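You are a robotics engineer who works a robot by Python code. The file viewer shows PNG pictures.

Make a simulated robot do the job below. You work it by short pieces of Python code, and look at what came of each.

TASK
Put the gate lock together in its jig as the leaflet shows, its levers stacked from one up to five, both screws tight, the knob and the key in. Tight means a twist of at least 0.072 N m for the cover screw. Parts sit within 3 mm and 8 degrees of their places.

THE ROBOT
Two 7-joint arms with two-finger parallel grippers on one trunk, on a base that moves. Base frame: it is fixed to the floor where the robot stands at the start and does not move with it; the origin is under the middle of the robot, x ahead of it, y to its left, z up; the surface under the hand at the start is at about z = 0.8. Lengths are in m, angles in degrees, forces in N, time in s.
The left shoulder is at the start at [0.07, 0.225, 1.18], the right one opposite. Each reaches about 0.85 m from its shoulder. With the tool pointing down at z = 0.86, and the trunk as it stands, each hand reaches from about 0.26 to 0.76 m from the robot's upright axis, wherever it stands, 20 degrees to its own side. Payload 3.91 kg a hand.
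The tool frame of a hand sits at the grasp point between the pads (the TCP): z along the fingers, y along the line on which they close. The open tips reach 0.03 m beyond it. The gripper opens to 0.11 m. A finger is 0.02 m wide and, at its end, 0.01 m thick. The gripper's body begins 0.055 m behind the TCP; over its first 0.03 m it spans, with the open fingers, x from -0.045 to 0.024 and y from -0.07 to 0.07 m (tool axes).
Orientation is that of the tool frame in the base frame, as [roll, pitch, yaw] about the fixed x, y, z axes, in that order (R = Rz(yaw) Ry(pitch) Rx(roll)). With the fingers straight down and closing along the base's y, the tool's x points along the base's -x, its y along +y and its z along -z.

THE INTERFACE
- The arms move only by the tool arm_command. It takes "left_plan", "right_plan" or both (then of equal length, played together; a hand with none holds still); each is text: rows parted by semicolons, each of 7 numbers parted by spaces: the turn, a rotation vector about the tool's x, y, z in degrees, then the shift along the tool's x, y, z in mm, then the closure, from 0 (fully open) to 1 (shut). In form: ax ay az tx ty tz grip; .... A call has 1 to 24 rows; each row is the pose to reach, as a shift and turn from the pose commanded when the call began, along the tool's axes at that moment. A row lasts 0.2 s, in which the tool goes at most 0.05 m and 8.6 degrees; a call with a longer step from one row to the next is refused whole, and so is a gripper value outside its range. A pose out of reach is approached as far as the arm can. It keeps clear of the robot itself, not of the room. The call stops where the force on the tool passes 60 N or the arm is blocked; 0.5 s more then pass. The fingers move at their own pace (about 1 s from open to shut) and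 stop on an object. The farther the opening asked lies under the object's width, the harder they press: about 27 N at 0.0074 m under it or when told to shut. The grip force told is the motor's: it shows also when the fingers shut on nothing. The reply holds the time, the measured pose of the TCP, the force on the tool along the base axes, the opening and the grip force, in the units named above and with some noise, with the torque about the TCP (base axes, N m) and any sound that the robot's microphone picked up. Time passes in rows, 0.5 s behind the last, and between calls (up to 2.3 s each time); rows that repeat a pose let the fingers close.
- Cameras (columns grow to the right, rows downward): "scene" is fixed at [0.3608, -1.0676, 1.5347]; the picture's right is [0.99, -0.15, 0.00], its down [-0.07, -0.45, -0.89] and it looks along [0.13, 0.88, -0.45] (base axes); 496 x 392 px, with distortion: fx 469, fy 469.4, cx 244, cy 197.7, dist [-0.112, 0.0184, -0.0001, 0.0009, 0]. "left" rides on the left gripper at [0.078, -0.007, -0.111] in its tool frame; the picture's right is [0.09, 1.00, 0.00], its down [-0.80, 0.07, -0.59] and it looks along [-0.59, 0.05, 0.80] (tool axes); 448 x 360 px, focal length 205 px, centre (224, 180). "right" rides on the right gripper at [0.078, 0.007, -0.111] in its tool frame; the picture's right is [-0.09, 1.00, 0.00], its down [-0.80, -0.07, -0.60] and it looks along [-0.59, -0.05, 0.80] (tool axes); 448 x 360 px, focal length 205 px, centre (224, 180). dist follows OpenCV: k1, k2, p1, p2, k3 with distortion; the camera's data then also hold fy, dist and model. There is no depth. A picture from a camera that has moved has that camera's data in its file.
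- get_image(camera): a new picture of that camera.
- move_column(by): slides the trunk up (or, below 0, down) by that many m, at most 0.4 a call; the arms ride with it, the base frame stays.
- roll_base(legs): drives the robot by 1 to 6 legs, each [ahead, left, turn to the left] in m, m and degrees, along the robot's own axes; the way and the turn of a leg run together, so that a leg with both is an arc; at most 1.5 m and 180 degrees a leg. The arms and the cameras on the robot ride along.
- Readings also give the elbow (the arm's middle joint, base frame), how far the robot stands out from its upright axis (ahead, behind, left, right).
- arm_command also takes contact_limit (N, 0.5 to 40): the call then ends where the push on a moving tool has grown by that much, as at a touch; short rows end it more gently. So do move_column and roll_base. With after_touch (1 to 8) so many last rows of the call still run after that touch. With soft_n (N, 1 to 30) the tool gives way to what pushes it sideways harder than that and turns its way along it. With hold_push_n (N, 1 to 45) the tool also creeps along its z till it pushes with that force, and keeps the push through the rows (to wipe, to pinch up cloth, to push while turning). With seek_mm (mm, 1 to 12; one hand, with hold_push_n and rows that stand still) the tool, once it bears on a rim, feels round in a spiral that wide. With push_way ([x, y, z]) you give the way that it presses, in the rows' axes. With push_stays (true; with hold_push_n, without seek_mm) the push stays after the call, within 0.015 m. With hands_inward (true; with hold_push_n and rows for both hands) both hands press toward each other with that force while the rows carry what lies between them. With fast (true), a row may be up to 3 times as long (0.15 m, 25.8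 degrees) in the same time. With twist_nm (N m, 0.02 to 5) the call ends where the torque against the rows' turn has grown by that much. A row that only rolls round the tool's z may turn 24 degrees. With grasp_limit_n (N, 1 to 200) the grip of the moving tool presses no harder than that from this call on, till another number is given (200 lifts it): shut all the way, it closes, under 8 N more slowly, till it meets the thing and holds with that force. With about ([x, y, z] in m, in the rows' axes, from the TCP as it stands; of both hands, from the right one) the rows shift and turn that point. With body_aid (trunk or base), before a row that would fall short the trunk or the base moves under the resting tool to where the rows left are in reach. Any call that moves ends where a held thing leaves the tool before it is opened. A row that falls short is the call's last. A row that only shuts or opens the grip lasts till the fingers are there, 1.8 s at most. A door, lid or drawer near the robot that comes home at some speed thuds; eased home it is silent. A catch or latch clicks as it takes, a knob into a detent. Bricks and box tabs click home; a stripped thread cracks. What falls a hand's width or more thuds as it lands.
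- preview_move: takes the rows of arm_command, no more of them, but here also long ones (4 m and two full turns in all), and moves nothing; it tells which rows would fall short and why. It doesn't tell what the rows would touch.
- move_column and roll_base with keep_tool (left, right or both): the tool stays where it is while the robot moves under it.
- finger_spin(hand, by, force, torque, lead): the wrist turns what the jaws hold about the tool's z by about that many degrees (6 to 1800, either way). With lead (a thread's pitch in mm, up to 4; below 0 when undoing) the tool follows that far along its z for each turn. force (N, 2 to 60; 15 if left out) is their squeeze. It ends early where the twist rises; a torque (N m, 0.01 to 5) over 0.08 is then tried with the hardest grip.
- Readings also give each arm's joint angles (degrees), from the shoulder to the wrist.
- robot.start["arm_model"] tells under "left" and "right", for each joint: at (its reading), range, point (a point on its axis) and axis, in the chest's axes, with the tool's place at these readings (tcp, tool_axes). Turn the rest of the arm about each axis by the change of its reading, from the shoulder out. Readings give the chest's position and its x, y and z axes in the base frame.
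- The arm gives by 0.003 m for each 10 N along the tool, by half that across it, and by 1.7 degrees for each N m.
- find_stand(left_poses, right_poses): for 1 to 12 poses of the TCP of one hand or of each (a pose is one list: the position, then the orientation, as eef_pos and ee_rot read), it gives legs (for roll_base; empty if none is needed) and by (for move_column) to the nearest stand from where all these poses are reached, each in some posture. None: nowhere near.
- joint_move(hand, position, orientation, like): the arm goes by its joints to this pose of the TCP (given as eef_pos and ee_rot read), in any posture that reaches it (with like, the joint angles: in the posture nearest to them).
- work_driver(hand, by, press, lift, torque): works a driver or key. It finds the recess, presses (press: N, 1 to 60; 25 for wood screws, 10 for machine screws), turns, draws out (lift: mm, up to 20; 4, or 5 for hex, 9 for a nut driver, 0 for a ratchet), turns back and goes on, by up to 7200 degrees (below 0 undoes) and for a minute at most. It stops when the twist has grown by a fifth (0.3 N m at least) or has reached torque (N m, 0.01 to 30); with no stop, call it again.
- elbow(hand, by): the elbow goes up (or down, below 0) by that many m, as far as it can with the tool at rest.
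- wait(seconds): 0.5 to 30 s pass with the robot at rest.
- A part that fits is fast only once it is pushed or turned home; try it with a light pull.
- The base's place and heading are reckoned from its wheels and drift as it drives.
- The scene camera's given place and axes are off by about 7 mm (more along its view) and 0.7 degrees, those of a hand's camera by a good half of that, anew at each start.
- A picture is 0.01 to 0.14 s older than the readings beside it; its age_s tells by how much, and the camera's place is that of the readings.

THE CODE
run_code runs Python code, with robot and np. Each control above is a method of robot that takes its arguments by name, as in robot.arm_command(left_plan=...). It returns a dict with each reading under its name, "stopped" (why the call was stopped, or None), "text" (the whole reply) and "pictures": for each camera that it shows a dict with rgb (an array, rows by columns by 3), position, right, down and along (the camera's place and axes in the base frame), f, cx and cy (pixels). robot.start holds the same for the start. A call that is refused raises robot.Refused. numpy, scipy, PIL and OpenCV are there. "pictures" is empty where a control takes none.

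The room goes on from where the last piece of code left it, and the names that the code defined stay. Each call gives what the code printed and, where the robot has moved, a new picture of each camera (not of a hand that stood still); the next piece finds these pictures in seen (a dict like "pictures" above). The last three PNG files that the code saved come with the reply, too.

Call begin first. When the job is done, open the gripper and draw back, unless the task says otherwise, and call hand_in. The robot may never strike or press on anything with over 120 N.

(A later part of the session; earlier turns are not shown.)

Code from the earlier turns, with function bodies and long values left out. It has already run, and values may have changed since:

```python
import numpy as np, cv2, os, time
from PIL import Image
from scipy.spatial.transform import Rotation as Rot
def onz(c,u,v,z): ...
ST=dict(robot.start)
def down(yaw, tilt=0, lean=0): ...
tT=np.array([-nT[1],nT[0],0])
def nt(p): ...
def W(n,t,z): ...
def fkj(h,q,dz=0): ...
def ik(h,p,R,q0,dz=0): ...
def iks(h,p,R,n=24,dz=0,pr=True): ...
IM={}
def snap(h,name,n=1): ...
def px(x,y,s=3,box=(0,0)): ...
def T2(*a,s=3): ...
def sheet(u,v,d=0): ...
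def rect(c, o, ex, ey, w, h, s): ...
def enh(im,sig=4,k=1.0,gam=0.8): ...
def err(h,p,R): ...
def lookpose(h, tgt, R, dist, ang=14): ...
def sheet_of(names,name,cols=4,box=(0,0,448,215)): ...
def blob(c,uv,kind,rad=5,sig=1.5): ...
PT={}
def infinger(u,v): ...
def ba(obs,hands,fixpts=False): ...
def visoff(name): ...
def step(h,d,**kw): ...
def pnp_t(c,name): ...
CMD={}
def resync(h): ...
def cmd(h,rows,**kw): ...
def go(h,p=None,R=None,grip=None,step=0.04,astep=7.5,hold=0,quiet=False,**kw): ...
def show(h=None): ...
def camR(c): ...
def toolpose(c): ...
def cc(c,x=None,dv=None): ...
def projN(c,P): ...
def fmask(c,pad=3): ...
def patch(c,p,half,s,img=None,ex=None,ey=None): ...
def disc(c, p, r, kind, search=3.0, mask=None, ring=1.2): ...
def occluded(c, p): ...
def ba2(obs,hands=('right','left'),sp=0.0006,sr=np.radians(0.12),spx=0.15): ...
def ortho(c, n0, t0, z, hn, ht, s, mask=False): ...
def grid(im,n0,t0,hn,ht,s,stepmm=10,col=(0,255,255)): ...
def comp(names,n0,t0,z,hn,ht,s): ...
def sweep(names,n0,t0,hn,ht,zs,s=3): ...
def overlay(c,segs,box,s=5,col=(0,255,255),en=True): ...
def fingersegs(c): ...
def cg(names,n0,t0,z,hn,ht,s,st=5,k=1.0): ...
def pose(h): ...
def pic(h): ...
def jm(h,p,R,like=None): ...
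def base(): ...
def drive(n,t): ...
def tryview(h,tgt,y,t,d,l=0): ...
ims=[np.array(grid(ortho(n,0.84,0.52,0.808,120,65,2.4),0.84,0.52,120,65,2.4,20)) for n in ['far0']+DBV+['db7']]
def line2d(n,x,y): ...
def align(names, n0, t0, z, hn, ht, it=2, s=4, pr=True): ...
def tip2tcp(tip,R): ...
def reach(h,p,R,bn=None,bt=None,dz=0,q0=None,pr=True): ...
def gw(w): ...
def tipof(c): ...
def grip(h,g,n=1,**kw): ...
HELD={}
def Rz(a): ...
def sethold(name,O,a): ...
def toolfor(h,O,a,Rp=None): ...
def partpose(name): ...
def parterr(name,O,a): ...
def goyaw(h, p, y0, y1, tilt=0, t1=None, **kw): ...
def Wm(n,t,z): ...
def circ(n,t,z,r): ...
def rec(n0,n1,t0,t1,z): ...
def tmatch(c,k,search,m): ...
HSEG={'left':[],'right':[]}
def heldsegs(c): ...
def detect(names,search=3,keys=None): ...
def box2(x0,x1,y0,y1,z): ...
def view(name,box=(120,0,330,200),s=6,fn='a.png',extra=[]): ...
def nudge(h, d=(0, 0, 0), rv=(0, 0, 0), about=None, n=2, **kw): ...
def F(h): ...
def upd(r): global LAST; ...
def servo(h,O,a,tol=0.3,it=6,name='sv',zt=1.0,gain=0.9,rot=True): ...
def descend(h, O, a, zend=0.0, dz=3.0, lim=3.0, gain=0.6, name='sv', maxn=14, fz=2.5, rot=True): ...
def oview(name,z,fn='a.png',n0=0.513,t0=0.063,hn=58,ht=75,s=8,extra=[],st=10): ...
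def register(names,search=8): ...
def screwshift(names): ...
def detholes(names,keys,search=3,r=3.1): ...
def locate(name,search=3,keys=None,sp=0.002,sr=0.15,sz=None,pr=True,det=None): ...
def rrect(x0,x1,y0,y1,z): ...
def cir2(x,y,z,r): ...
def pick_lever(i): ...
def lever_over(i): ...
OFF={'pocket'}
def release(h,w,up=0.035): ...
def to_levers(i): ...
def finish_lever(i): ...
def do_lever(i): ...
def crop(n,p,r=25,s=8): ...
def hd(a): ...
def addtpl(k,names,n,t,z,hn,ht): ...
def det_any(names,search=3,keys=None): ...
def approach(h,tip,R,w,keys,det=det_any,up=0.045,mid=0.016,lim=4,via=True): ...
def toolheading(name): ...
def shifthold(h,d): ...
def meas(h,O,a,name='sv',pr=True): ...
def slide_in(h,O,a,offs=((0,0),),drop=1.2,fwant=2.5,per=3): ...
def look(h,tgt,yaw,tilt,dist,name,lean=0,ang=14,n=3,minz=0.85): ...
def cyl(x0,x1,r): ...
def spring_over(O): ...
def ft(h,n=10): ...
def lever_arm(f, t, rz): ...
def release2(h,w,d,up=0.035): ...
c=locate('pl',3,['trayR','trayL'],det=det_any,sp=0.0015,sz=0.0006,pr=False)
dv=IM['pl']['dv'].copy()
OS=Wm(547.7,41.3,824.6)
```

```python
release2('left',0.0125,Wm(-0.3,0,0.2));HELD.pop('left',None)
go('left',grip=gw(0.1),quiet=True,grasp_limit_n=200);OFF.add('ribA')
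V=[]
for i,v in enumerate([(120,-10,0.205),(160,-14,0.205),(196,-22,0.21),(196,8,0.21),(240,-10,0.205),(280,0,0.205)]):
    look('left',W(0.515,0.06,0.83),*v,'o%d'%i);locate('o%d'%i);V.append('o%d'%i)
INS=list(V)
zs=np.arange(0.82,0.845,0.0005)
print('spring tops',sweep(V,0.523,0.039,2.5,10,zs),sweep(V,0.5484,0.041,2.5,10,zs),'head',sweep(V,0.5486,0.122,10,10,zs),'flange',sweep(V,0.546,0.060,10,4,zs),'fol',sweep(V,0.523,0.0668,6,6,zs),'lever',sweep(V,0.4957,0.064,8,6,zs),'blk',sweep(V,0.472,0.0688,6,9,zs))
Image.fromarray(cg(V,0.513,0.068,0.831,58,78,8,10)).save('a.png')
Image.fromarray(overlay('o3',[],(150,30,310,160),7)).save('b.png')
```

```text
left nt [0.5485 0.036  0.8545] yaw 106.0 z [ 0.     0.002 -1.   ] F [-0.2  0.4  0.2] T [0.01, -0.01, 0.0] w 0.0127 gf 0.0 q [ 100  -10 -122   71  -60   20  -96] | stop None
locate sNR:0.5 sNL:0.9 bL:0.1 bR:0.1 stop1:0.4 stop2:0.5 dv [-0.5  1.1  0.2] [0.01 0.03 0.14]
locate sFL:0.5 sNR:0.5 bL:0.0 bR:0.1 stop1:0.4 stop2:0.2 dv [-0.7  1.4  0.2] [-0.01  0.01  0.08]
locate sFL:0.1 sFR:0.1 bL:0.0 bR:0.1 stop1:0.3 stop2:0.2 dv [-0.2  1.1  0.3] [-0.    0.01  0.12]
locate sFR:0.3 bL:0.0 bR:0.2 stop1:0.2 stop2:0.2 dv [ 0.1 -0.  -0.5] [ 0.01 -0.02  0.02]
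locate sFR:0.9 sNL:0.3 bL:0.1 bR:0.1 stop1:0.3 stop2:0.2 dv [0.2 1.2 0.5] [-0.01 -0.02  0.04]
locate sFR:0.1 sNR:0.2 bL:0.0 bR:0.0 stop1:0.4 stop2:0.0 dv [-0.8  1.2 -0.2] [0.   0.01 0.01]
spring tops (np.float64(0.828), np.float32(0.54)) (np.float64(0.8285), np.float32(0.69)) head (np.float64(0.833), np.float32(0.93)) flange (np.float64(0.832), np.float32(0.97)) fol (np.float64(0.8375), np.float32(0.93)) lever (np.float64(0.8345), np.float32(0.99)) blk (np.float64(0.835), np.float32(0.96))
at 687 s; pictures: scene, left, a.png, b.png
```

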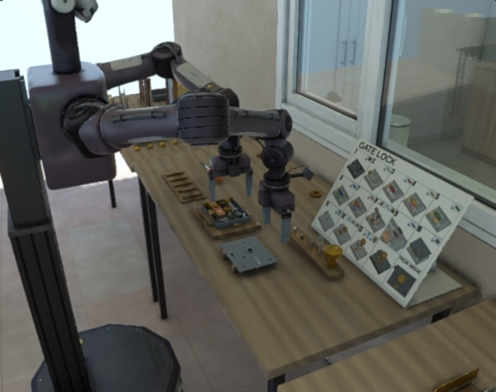

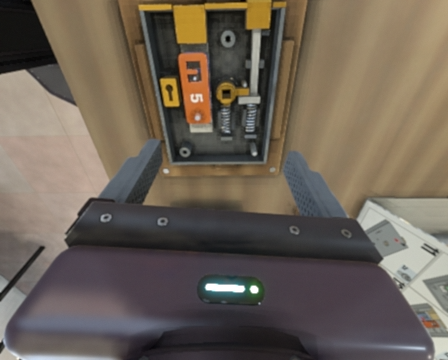

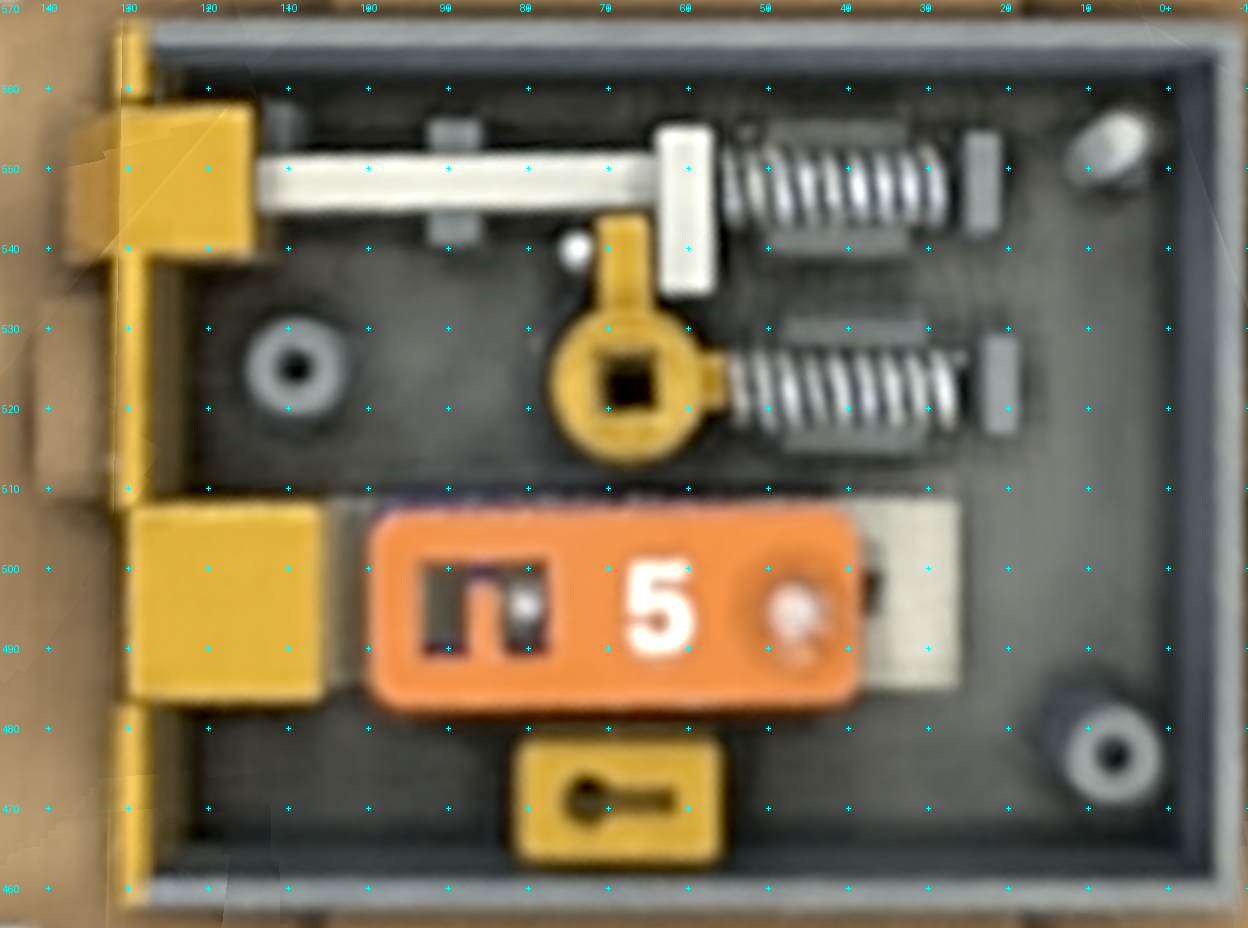

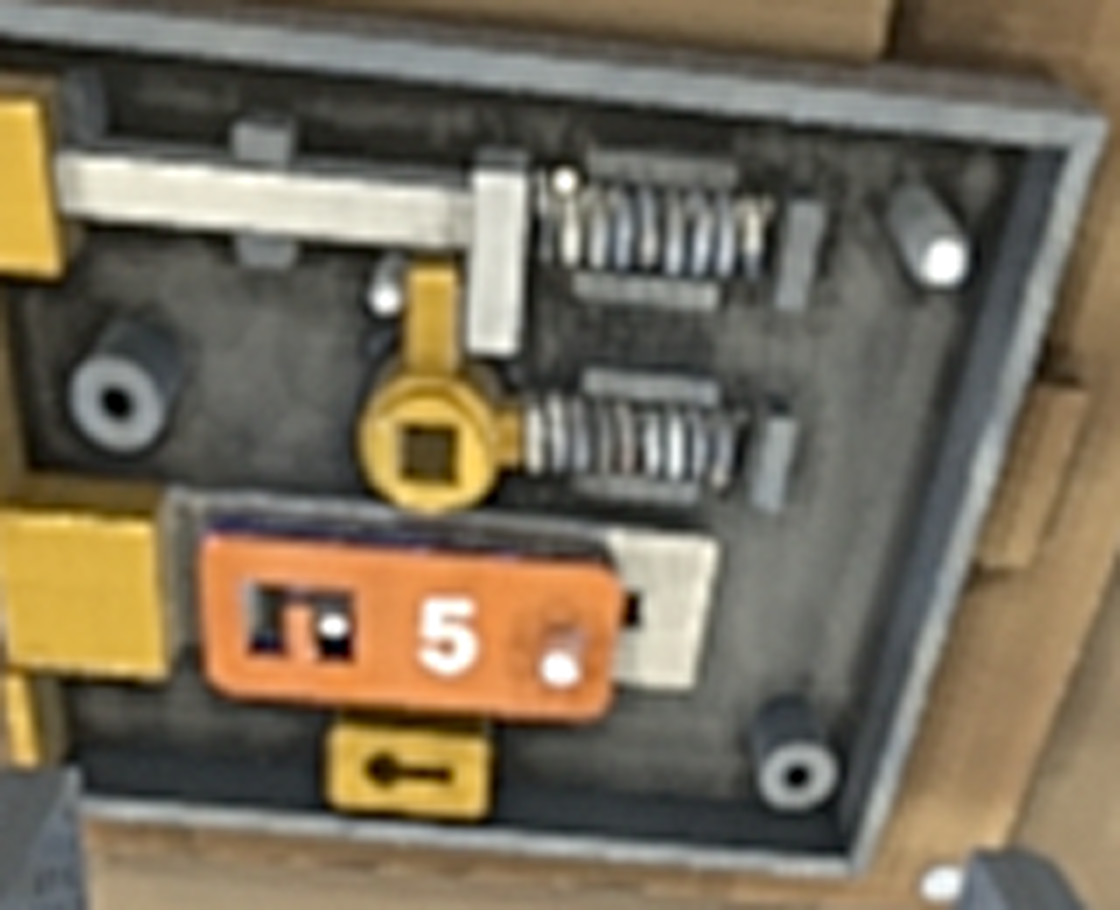

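```python
go('left',W(0.54,0.2,0.92),down(240),quiet=True);go('left',W(0.54,0.36,0.92),down(196),quiet=True)
CT=W(0.484,-0.169,0.824);CV=[]
go('right',grip=0,quiet=True)
for i,v in enumerate([(196,-14,0.205),(196,10,0.22),(150,-10,0.21),(106,0,0.21),(240,-10,0.21),(286,-10,0.21)]):
    t_=tryview('right',CT,*v)
    if t_[0]>2: print('skip',t_);continue
    look('right',CT,*v,'cv%d'%i);CV.append('cv%d'%i)
CK_={'cL':(495.6,-122.7,2.2),'cR':(448.5,-222.4,2.2),'cP':(466.3,-183.1,3.1),'cQ':(522.9,-222.4,3.1)}
for k,(a,b,r_) in CK_.items(): PT[k]=Wm(a,b,824)
def detcover(names,search=3,keys=None):
    obs=[]
    for n in names:
        c=cc(n);m=fmask(c,1)
        for k in (keys or CK_):
            b=disc(c,PT[k],CK_[k][2],-1,search,m,ring=1.8)
            if b is not None and b[1]>12: obs.append((n,k,b[0]))
    return obs
for s_ in(5,2): r=ba2(detcover(CV,s_),hands=())
for k in CK_: print(k,nt(PT[k])*1000)
zc=np.mean([PT[k][2] for k in CK_]);zs=np.arange(0.815,0.84,0.0005)
print('boss',sweep(CV,0.493,-0.163,13,13,zs),'text',sweep(CV,0.491,-0.214,5,14,zs),'peg',sweep(CV,0.443,-0.149,3,3,zs),'rail',sweep(CV,0.541,-0.14,3,9,zs))
Image.fromarray(cg(CV,0.484,-0.169,zc,64,76,8,10)).save('a.png')
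Image.fromarray(np.hstack([crop(n,W(0.475,-0.163,0.824),40,8) for n in('cv1','cv3')])).save('b.png')
```

```text
n 23 median px 0.056 max 0.13 dv sd [0.52 0.44 0.24] [0.026 0.033 0.039]
n 23 median px 0.056 max 0.13 dv sd [0.52 0.44 0.24] [0.026 0.033 0.038]
cL [ 494.6809 -121.2604  823.8799]
cR [ 447.4273 -221.831   823.6794]
cP [ 465.2688 -182.3287  823.892 ]
cQ [ 522.4065 -221.6898  823.929 ]
boss (np.float64(0.8265), np.float32(0.98)) text (np.float64(0.824), np.float32(0.96)) peg (np.float64(0.8285), np.float32(0.26)) rail (np.float64(0.821), np.float32(0.91))
at 704 s; pictures: scene, right, left, a.png, b.png
```

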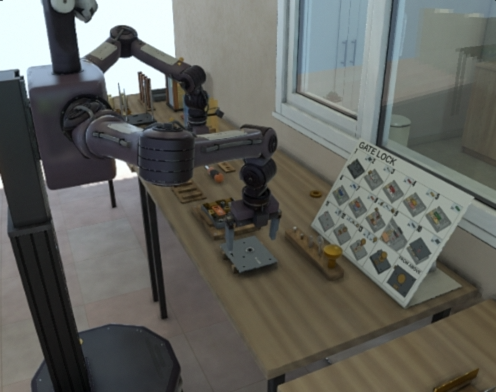

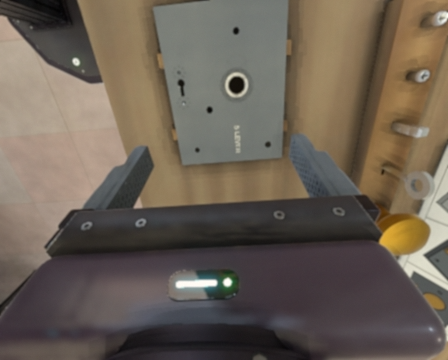

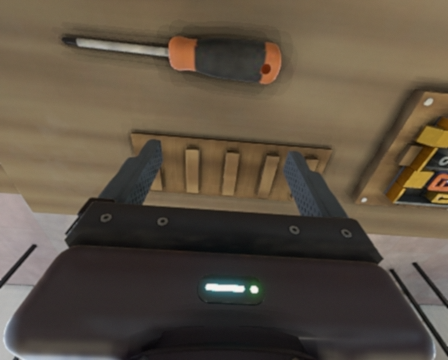

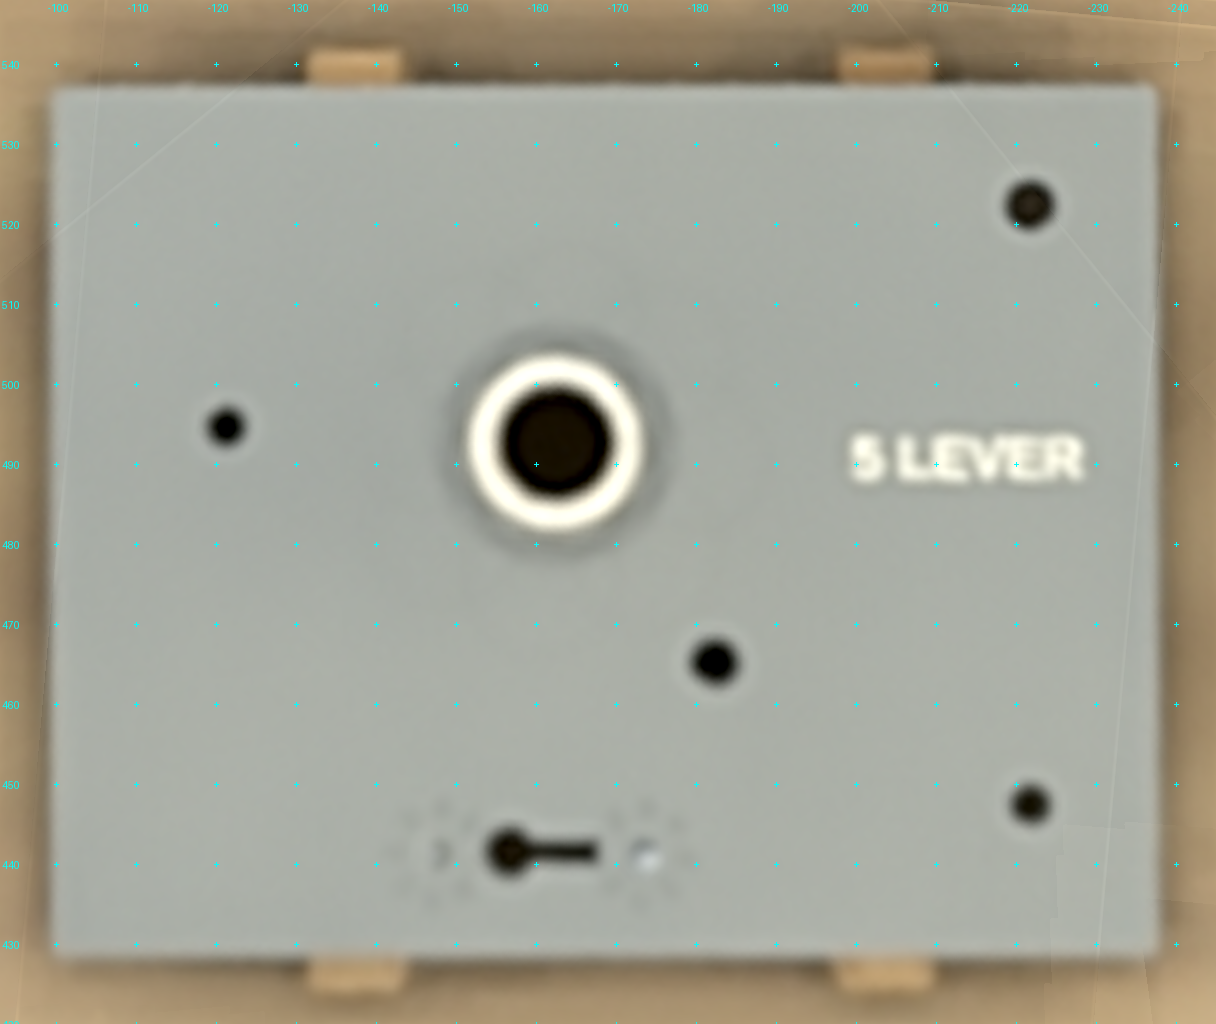

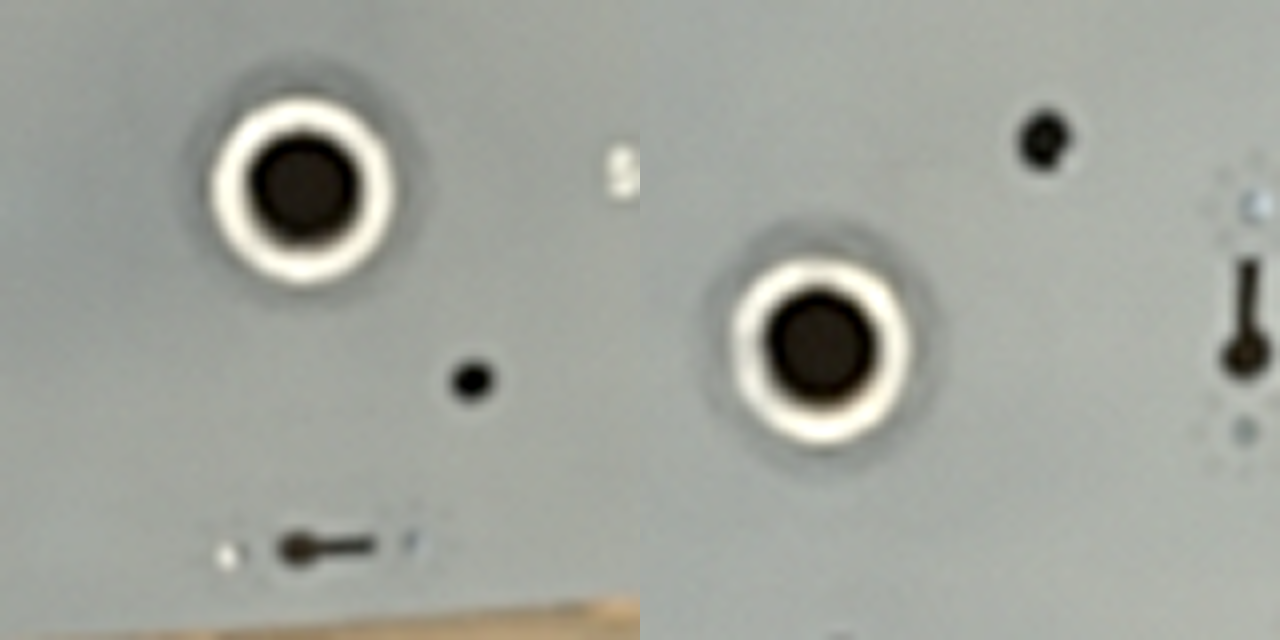

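```python
def rescrew(names,keys):
    D={k:[] for k in ['sFL','sFR','sNR','sNL']}
    for n in names:
        c=locate(n,3,keys=keys,pr=False)
        for _,k,uv in detect([n],3,list(D)): D[k].append(nt(onz(c,*uv,PT[k][2])-PT[k])[:2]*1000)
    A_=[];b_=[]
    for k,v in D.items():
        q=nt(PT[k])*1000
        print(k,np.round(v,2).tolist())
        for d in v: A_+=[[1,0,-(q[1]-61)],[0,1,q[0]-513]];b_+=list(d)
    x=np.linalg.lstsq(np.array(A_),np.array(b_),rcond=None)[0];print('shift',x[:2].round(2),'turn',np.degrees(x[2]).round(3))
    for k in D:
        q=nt(PT[k])*1000;PT[k]=PT[k]+Wm(x[0]-x[2]*(q[1]-61),x[1]+x[2]*(q[0]-513),0)
rescrew(INS,['bL','bR','stop1','stop2'])
for k in CK_: PT[k][2]=0.8239
Rc=down(106.1);tipc=Wm(482.75,-168.4,826.5)
go('right',W(0.483,-0.169,0.90),down(196),quiet=True)
dv=approach('right',tipc,Rc,0.11,list(CK_),det=detcover,mid=0.008);show('right')
c=cc('pl');Image.fromarray(overlay(c,fingersegs(c),(110,60,340,200),6)).save('a.png')
```

```text
sFL [[0.58, 0.05], [0.14, 0.03]]
sFR [[0.08, -0.18], [0.01, 0.43], [0.24, 1.04], [0.21, -0.07]]
sNR [[0.5, -0.14], [0.29, -0.47], [0.18, -0.29]]
sNL [[1.33, -0.12], [0.17, 0.27]]
shift [0.34 0.05] turn -0.009
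locate cL:0.2 cR:0.1 cP:0.1 cQ:0.1 dv [0.2 0.5 0.1] [-0.04 -0.01  0.05]
 tip err [ 1.7 -0.7 -9.6] [-0.2  1.2  0.7]
locate cR:0.1 cP:0.1 cQ:0.1 dv [0.1 0.6 0.8] [-0.02 -0.01  0.01]
 tip err [-0.9 -1.6 -1.7] [ 0.5 -0.5  0.1]
 tip err [ 0.8 -0.9 -0.5] [ 0.5 -0.2 -0.2]
 tip err [-0.1  0.7  0.6] [-1.  -0.3  2. ]
right nt [ 0.484  -0.1714  0.8541] yaw 106.4 z [-0.002 -0.002 -1.   ] F [-1.  -0.3  2. ] T [0.03, -0.03, 0.03] w 0.1099 gf 0.0 q [  95   62 -114  110  -71   -4   46] | stop None
at 713 s; pictures: scene, right, a.png
```

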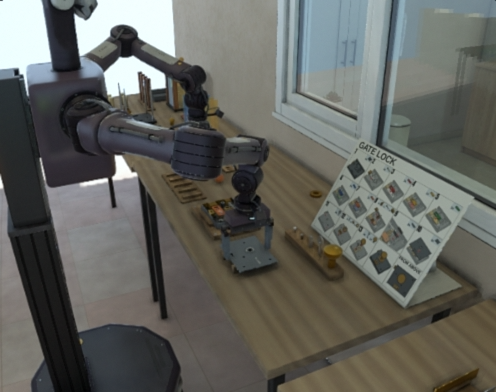

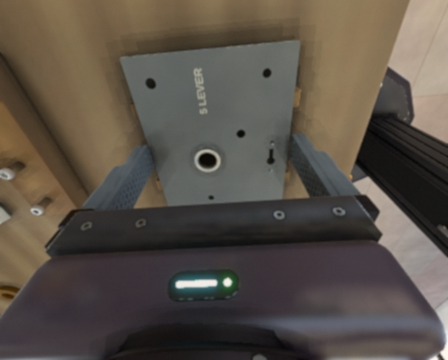

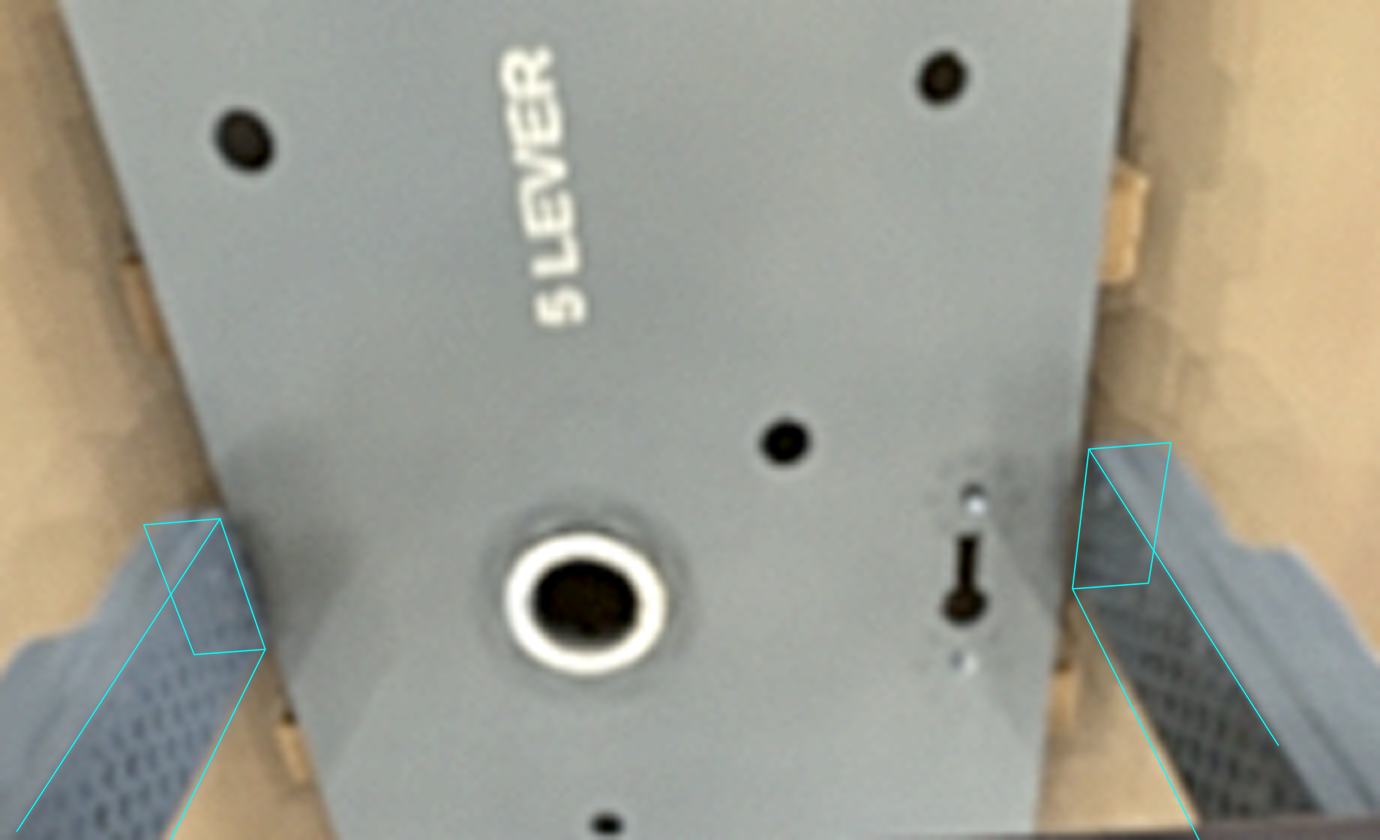

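```python
LOC={'det':None,'keys':None}
_locate=locate
def locate(name,search=3,keys=None,det=None,**kw):
    if keys is None and det is None: keys,det=LOC['keys'],LOC['det']
    return _locate(name,search,keys,det=det,**kw)
def tipframe(h,yaw,tilt=0): HELD[h]=(np.array([0,0,0.03]),down(yaw,tilt).inv()*Rz(0));HSEG[h]=[]
LOC.update(det=detcover,keys=list(CK_));tipframe('right',106.1)
OC=Wm(482.75,-168.4,819.8)
nudge('right',Wm(0,0,0),n=3)
en=descend('right',OC,0,zend=0,dz=1.5,lim=3,fz=2,rot=False)
```

```text
left 6.1 err [-0.24  0.8 ] rot [ 0.1   0.   -0.26] F [-0.4  0.4  0.9] T [ 0.03 -0.07  0.05] 
 left 6.0 err [-0.35  0.38] rot [ 0.11  0.03 -0.16] F [-0.7 -0.9  3.3] T [ 0.04 -0.02 -0.02] stopped in row 3 (right hand): the force on the tool changed by as much as was asked; the commanded pose now lies on the row's line, as far along as the tool got
at 715 s; pictures: scene
```

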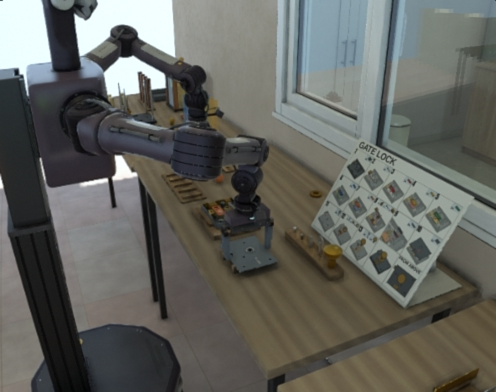

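```python
nudge('right',Wm(0,0,6),n=2);grip('right',gw(0.06),2)
for i in range(10):
    r=nudge('right',Wm(0,0,-1.0),n=3,contact_limit=3);en=meas('right',OC,0);print('   tip z %.1f read %.1f'%(819.8-en[2],pose('right')[0][2]*1000-30))
    if r['stopped'] or F('right')[2]>2: break
nudge('right',Wm(0,0,6),n=2)
```

```text
right nt [ 0.4837 -0.1714  0.8609] yaw 106.3 z [-0.003 -0.002 -1.   ] F [ 0.2 -0.6 -0.4] T [-0.03, 0.01, 0.01] w 0.0604 gf 0.2 q [  96   62 -113  111  -72   -4   47] | stop None
 left 11.6 err [-1.56  1.08] rot [ 0.1 -0.1 -0.2] F [-0.2 -0.2 -0.3] T [0.01 0.01 0.  ] 
   tip z 831.4 read 830.2
 left 10.5 err [-1.55  0.44] rot [ 0.2 -0.2 -0.2] F [ 0.2 -0.1 -0.2] T [ 0.01 -0.02  0.01] 
   tip z 830.3 read 829.6
 left 9.0 err [0.02 0.76] rot [ 0.1 -0.1 -0.2] F [-0.  -0.3 -0.6] T [ 0.   -0.02 -0.01] 
   tip z 828.8 read 827.2
 left 9.2 err [-0.12  0.91] rot [ 0.1 -0.1 -0.1] F [-0.1 -0.1  0.2] T [-0.   -0.01  0.01] 
   tip z 829.0 read 827.3
 left 8.0 err [0.02 0.78] rot [ 0.1 -0.2 -0.2] F [0.6 0.8 0.3] T [ 0.04  0.03 -0.05] 
   tip z 827.8 read 825.9
 left 7.2 err [-0.59  1.77] rot [ 0.1 -0.1 -0.1] F [0.3 0.8 0.8] T [0.01 0.04 0.  ] 
   tip z 827.0 read 825.1
 left 6.4 err [-0.38  2.12] rot [ 0.2 -0.2 -0.2] F [1.1 0.5 0.9] T [ 0.01 -0.   -0.01] 
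   tip z 826.2 read 825.9
 left 6.3 err [-0.37  2.14] rot [ 0.2 -0.1 -0.2] F [ 0.1 -0.2  0.3] T [-0.03 -0.02  0.03] STOP
   tip z 826.1 read 825.8
at 723 s; pictures: scene, right
```

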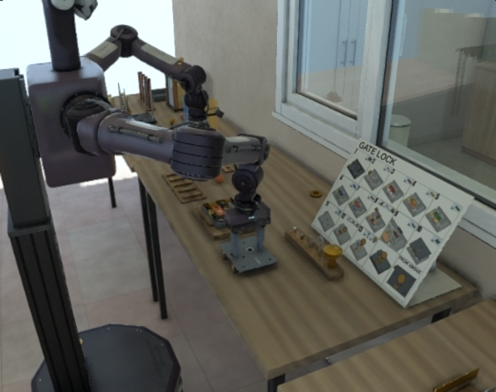

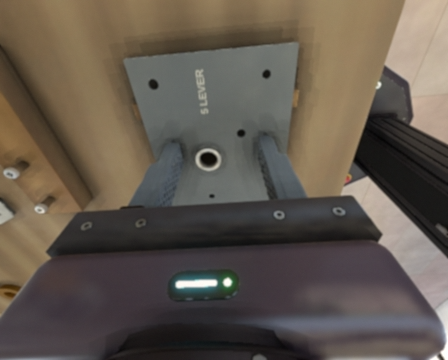

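```python
grip('right',0.0,2)
Rlean=Rot.from_rotvec(tT*3.2,degrees=True)*down(106.1)
print('far tip z',Rlean.apply([0,-0.055,0.03])[2],'near',Rlean.apply([0,0.055,0.03])[2])
HELD['right']=(np.array([0,-0.055,0.03]),Rlean.inv()*Rz(0))
OC=Wm(540.0,-168.4,821.8)
servo('right',OC+[0,0,0.008],0,it=4,tol=0.6)
en=descend('right',OC,0,zend=0,dz=2,lim=3,fz=2,rot=False)
OC=Wm(537.0,-168.4,821.8)
for i in range(9):
    r=nudge('right',Wm(-0.7,en[1]*0.3,en[2]*0.3),n=4);en=meas('right',OC,0)
    if F('right')[0]>1.2: break
```

```text
right nt [ 0.4839 -0.1712  0.8587] yaw 106.3 z [-0.007 -0.002 -1.   ] F [-0.3 -0.1  0.3] T [0.02, -0.03, -0.03] w 0.1098 gf 0.1 q [  95   62 -113  110  -72   -4   47] | stop None
far tip z -0.03302340102392885 near -0.02688304482699001
locate cR:0.1 cP:0.1 cQ:0.1 dv [-0.2  0.8  0.7] [-0.01 -0.01  0.04]
 err [ 1.47  1.63 -0.02] rot [-0.65  2.74 -0.18] F [ 0.   0.  -0.2]
 err [-0.6  -0.58 -1.11] rot [-0.12  0.82 -0.26] F [ 0.8 -0.5 -0.3]
 err [-0.53  1.   -1.  ] rot [-0.11  0.25  0.25] F [-0.1  0.1 -0.3]
 err [-0.26  0.6   0.38] rot [-0.19 -0.21 -0.11] F [-0.6  0.4  0.2]
 left 7.6 err [-0.26  0.6 ] rot [-0.19 -0.21 -0.11] F [-0.6  0.4  0.2] T [ 0.01 -0.04  0.  ] 
 left 5.7 err [0.13 0.02] rot [-0.16 -0.18 -0.07] F [ 0.  -0.3  0.2] T [-0.01  0.02  0.  ] 
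 left 3.6 err [ 0.27 -0.58] rot [-0.19 -0.15 -0.11] F [ 0.3  0.4 -0.2] T [ 0.01  0.01 -0.02] 
 left 1.5 err [0.65 0.03] rot [-0.19 -0.16 -0.06] F [ 0.4  0.3 -0. ] T [-0.01 -0.02  0.  ] 
 left 0.7 err [-0.26  0.22] rot [-0.16 -0.13 -0.08] F [ 0.3 -0.2  0. ] T [-0.05  0.02  0.  ] 
 left -0.4 err [1.25 0.1 ] rot [-0.23 -0.22 -0.08] F [-0.3  0.2  0.2] T [0.02 0.02 0.01] 
 left -0.2 err [-1.51 -0.06] rot [-0.2 -0.1 -0.1] F [-0.  -0.1 -0. ] T [-0.02 -0.02  0.03] 
 left -0.2 err [-1.28  0.39] rot [-0.3 -0.2 -0.1] F [0.1 0.4 0.1] T [-0.03  0.02  0.01] 
 left -0.2 err [-1.32  0.26] rot [-0.2 -0.1 -0. ] F [ 0.4  0.1 -0.1] T [-0.05 -0.03  0.04] 
 left -0.1 err [-1.24  0.12] rot [-0.2 -0.1 -0.1] F [ 1.  -0.2  0.4] T [ 0.02 -0.04 -0.01] 
 left 0.2 err [-1.32  0.39] rot [-0.3 -0.1 -0.1] F [1.  0.3 0.6] T [-0.01 -0.03 -0.01] 
 left 0.1 err [-1.32  0.36] rot [-0.2 -0.1 -0.1] F [0.9 0.  0.5] T [ 0.05 -0.01  0.01] 
 left 0.1 err [-1.24 -0.1 ] rot [-0.2 -0.1 -0. ] F [ 0.8 -0.4  0.3] T [ 0.02 -0.09 -0.01] 
no marks
 left 0.1 err [4.26 1.19] rot [-0.2 -0.1  0.1] F [1.  0.1 0.3] T [-0.01 -0.06  0.02] 
no marks
 left -1.2 err [ 4.51 -0.37] rot [-0.2 -0.1  0.1] F [ 1.2 -0.5  0.8] T [-0.02 -0.06  0.  ]
at 739 s; pictures: scene, right
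```

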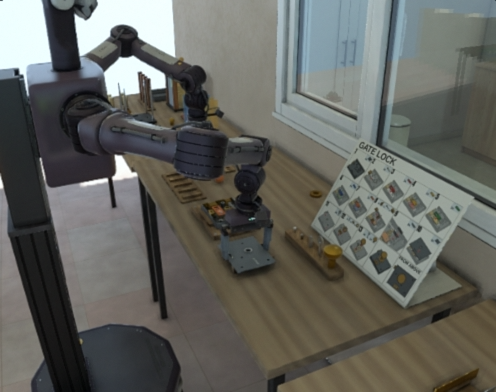

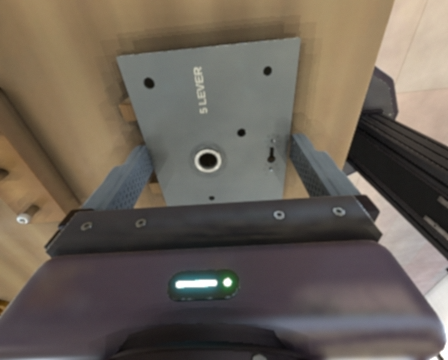

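```python
print(CK_, {k:nt(PT[k])*1000 for k in CK_}, nt(OC)*1000)
show('right');show('left')
snap('right','c0',3);snap('scene','s0',2)
Image.fromarray(IM['c0']['rgb']).resize((448*3,360*3),Image.BICUBIC).save('a.png')
Image.fromarray(IM['s0']['rgb']).resize((496*2,392*2),Image.BICUBIC).save('b.png')
```

```text
{'cL': (495.6, -122.7, 2.2), 'cR': (448.5, -222.4, 2.2), 'cP': (466.3, -183.1, 3.1), 'cQ': (522.9, -222.4, 3.1)} {'cL': array([ 494.6809, -121.2604,  823.9   ]), 'cR': array([ 447.4273, -221.831 ,  823.9   ]), 'cP': array([ 465.2688, -182.3287,  823.9   ]), 'cQ': array([ 522.4065, -221.6898,  823.9   ])} [ 537.  -168.4  821.8]
right nt [ 0.48   -0.1681  0.8531] yaw 106.0 z [-0.056  0.004 -0.998] F [ 0.6 -0.6  0.4] T [0.0, -0.06, 0.0] w 0.1099 gf 0.3 q [  94   61 -113  108  -73   -2   46] | stop None
left nt [0.5406 0.3597 0.9191] yaw 196.1 z [-0.002  0.002 -1.   ] F [-0.5 -0.1  0.7] T [0.0, 0.0, -0.03] w 0.1 gf 0.0 q [ 115   45 -129  105  -66   12  -33] | stop None
at 739 s; pictures: a.png, b.png
```

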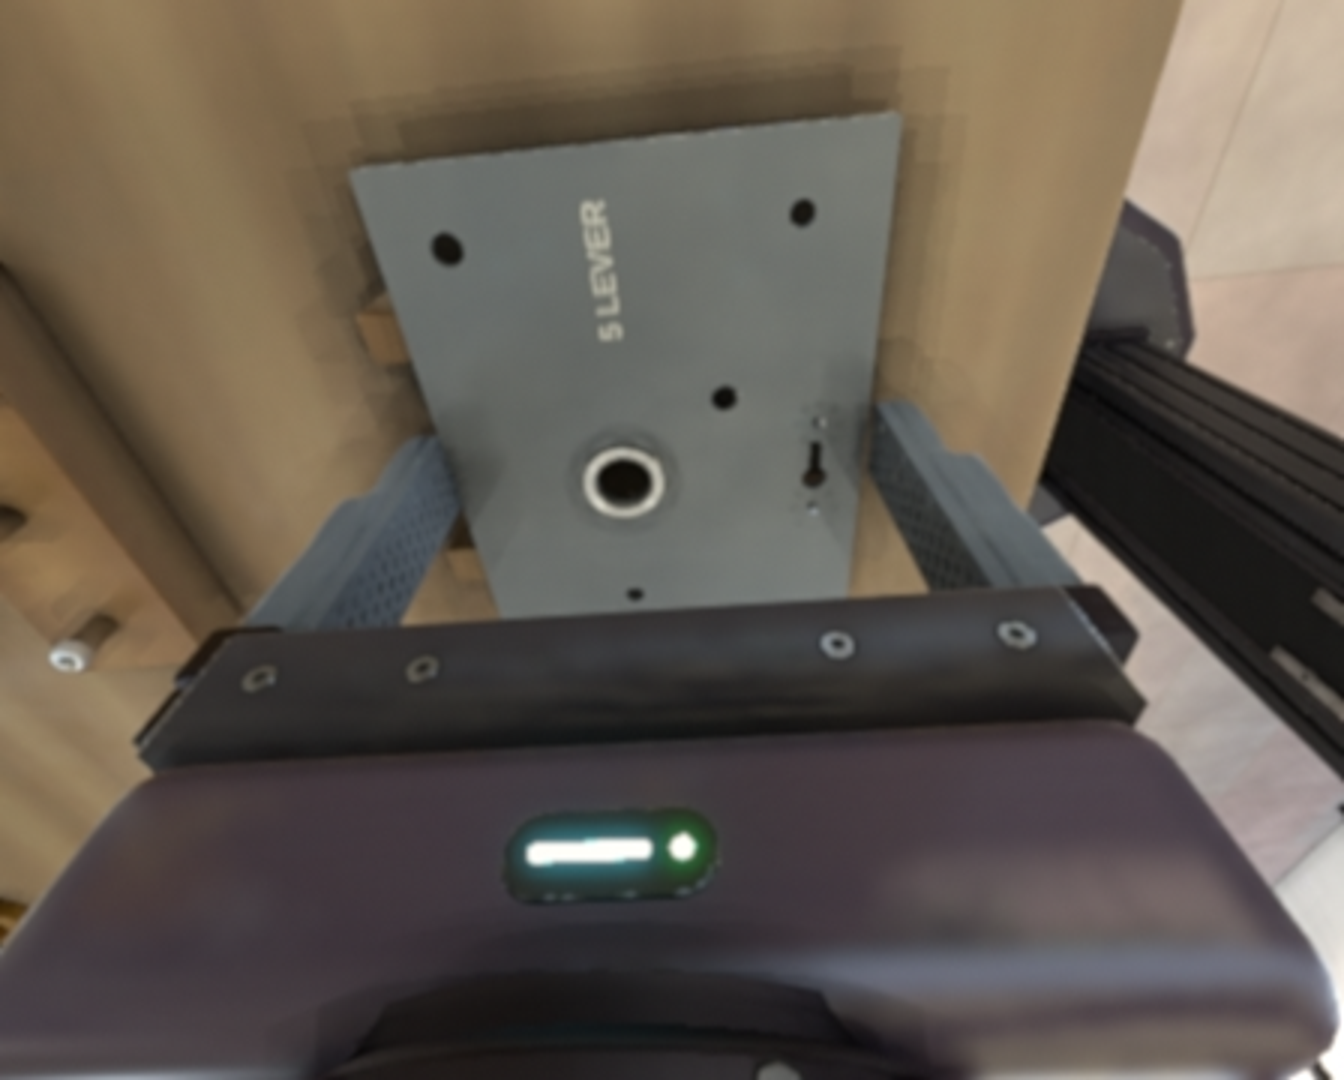

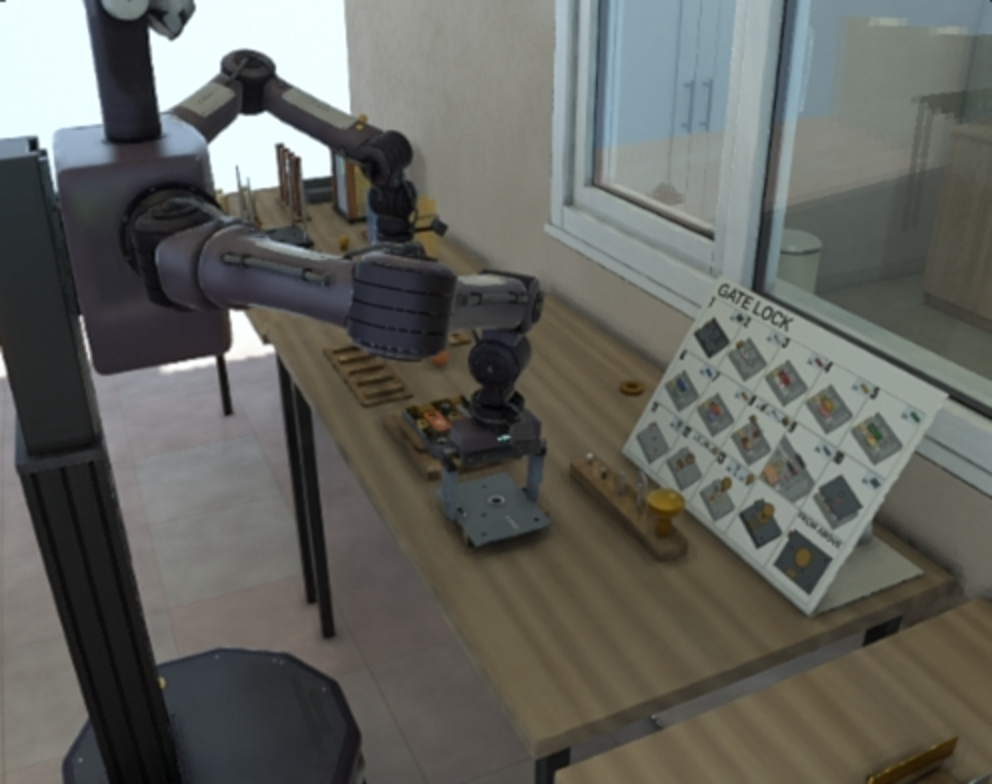

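```python
c=cc('c0')
uv={'cQ':px(447,249),'cR':px(803,212),'cP':px(724,397),'cL':px(635,594)}
old={k:PT[k].copy() for k in CK_}
for k in CK_:
    p=onz(c,*uv[k],0.8239);print(k,(nt(p-PT[k])*1000).round(1))
```

```text
cL [-5.7 -0.5  0. ]
cR [-5.8 -0.2  0. ]
cP [-5.7 -0.5  0. ]
cQ [-6.2 -0.4  0. ]
at 739 s; pictures: none, as the robot has not moved
```

```python
sh=Wm(-5.8,-0.4,0)
for k in CK_: PT[k]=PT[k]+sh
OC=OC+sh
def tips(name='sv'):
    snap('right',name,2);c=locate(name,4,pr=False)
    w=ST['right_grip_width']/2
    a=c['P']+c['M']@np.array([0,-w,0.03]);b=c['P']+c['M']@np.array([0,w,0.03])
    print('far',(nt(a-OC)*1000).round(1),'near',(nt(b-OC)*1000).round(1),'dv',(nt(c['dv'][:3])*1000).round(1),'F',F('right'),'T',nt(np.array(ST['right_torque'])).round(2),ST['stopped'] or '')
    return a,b
a,b=tips()
for i in range(4):
    r=nudge('right',(0,0,0),-tT*0.8,about=a,n=3,contact_limit=2.5)
    a,b=tips()
    if r['stopped'] or F('right')[2]>2.5: break
show('right')
Image.fromarray(IM['sv']['rgb'][100:230,100:360]).resize((260*5,130*5),Image.BICUBIC).save('a.png')
```

```text
far [ 1.2  0.5 -0.5] near [-108.5    0.2    5.6] dv [-0.  -0.3  0.7] F [ 1.2 -0.5  0.8] T [-0.02 -0.06  0.  ] 
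far [ 1.2  0.7 -0.1] near [-108.4    0.5    5.1] dv [ 0.  -0.5  1. ] F [ 0.6 -0.5  0. ] T [-0.   -0.05  0.01] 
far [ 1.3  1.6 -0. ] near [-108.6    1.3    4.1] dv [0.4 0.6 0.8] F [ 1.8  0.1 -0.9] T [ 0.03 -0.01  0.01] stopped in row 2 (right hand): the force on the tool changed by as much as was asked; the commanded pose now lies on the row's line, as far along as the tool got
right nt [ 0.479  -0.1687  0.8526] yaw 106.2 z [-0.038 -0.    -0.999] F [ 1.8  0.1 -0.9] T [0.03, 0.0, 0.01] w 0.1099 gf 0.0 q [  94   61 -113  110  -72   -3   47] | stop stopped in row 2 (right hand): the force on the tool changed by as much as was asked; the commanded pose now lies on the row's line, as far along as the tool got
at 740 s; pictures: scene, a.png
```

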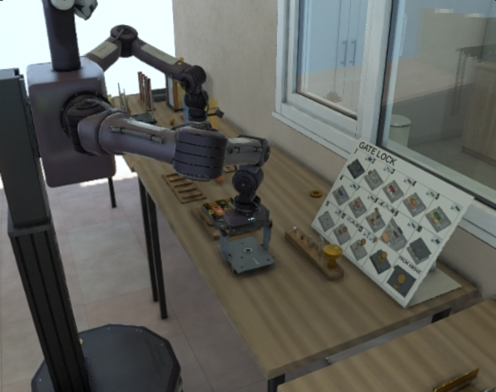

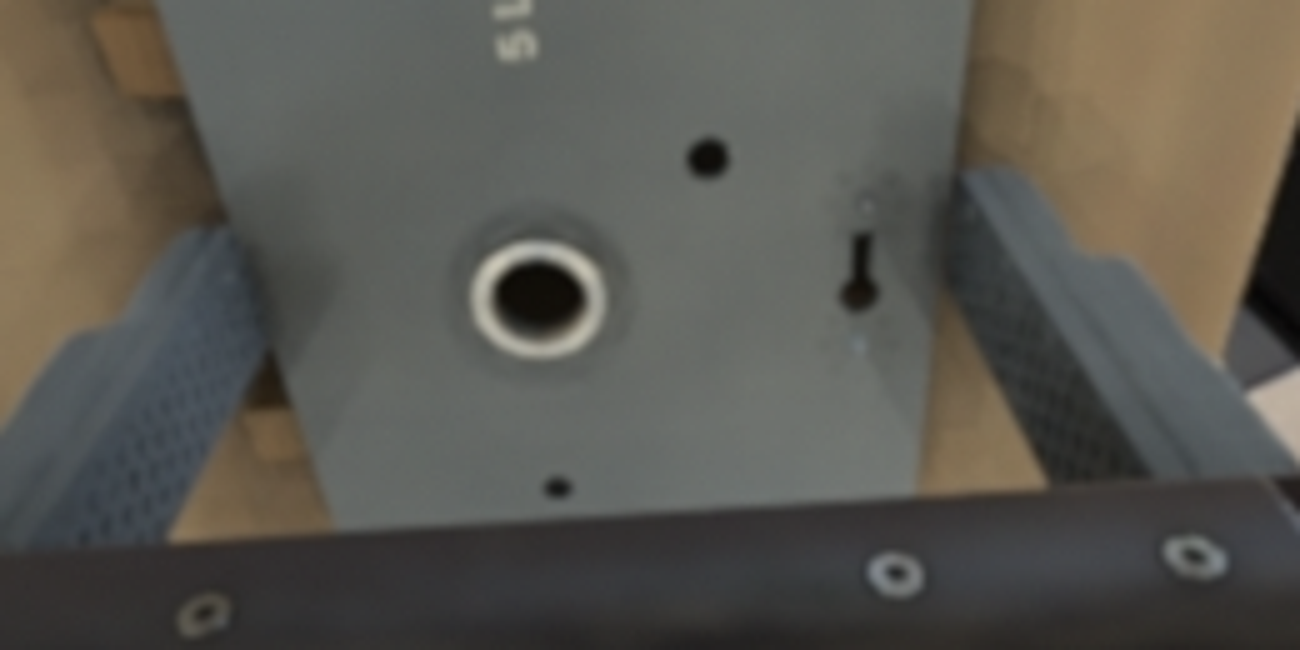

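```python
for i in range(5):
    r=nudge('right',(0,0,0),-tT*0.5,about=a,n=4)
    a,b=tips()
    if r['stopped'] or F('right')[2]>4 or b[2]<a[2]+0.0003: break
show('right')
Image.fromarray(IM['sv']['rgb'][100:230,100:360]).resize((260*5,130*5),Image.BICUBIC).save('a.png')
```

```text
far [1.3 1.6 0.4] near [-108.5    1.2    4.2] dv [0.1 1.  1. ] F [ 0.3 -0.4  3.1] T [-0.02  0.15  0.01] 
far [1.3 1.7 1.1] near [-108.5    1.3    4. ] dv [0.5 0.3 0.7] F [-0.  -0.4  3.3] T [0.   0.19 0.07] 
far [1.4 1.8 1.4] near [-108.4    1.3    3.9] dv [-0.1 -0.1  0.8] F [ 0.2 -0.7  5.7] T [0.   0.37 0.04] 
right nt [ 0.4795 -0.1672  0.8529] yaw 106.1 z [-0.023 -0.    -1.   ] F [-0.1 -1.1  6. ] T [-0.1, 0.36, 0.04] w 0.1098 gf 0.7 q [  94   62 -113  110  -72   -4   47] | stop None
at 743 s; pictures: scene, a.png
```

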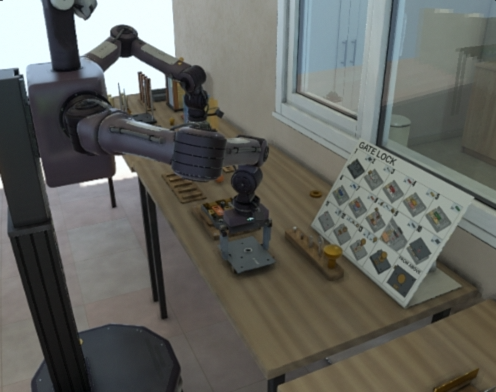

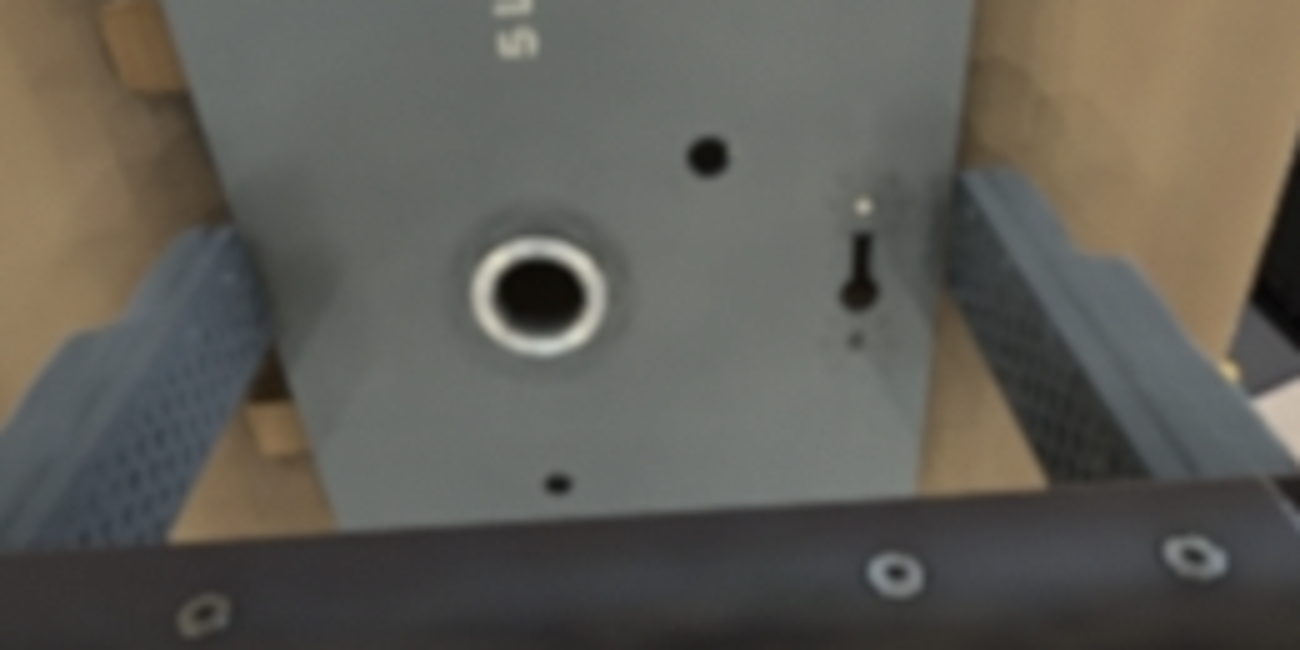

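```python
nudge('right',Wm(0,0,2.5),n=2);a,b=tips()
nudge('right',Wm(1.5,0,12),n=2,step=0.005);a,b=tips()
# look at the boss
HSEG['right']=[];HELD.pop('right',None)
B0=PT['cP']+Wm(27.4,19.7,0)
print(nt(B0)*1000)
R=down(132)
go('right',tip2tcp(B0+[0,0,0.03],R),R,grip=gw(0.034),hold=2)
snap('right','b1',3);locate('b1',4)
R2=down(150,-15)
look('right',B0,106,-20,0.13,'b2');locate('b2',4)
look('right',B0,106,20,0.13,'b3');locate('b3',4)
ims=[crop(n,B0,40,6) for n in ['b1','b2','b3']]
Image.fromarray(np.hstack(ims)).save('a.png')
```

```text
far [1.3 2.  2.4] near [-108.5    1.5    4.4] dv [ 0.7 -0.4 -0.1] F [-0.1  0.3 -0.2] T [-0.05  0.02 -0.02] 
far [ 2.6  1.8 13.5] near [-107.2    1.3   15.5] dv [ 1.   0.7 -0.1] F [-0.1 -0.3  0. ] T [0.04 0.03 0.02] 
[ 486.8688 -163.0287  823.9   ]
right nt [ 0.4885 -0.1636  0.8846] yaw 131.9 z [-0.003 -0.002 -1.   ] F [ 0.7 -0.3  0. ] T [0.02, 0.01, 0.01] w 0.0343 gf 0.0 q [  98   62 -111  112  -75   -2   23] | stop None
locate cL:0.1 cR:0.1 cP:0.1 cQ:0.1 dv [-0.5  0.5  0.1] [-0.01  0.    0.14]
Traceback (most recent call last):
  File "code121", line 11, in <module>
    look('right',B0,106,-20,0.13,'b2');locate('b2',4)
    ~~~~^^^^^^^^^^^^^^^^^^^^^^^^^^^^^^
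  File "code84", line 10, in look
    assert tip>minz and body>minz+0.02,(tip,body)
           ^^^^^^^^^^^^^^^^^^^^^^^^^^^
AssertionError: (np.float64(0.7905934142544035), np.float64(0.8584965820048074))
at 746 s; pictures: scene, right
```

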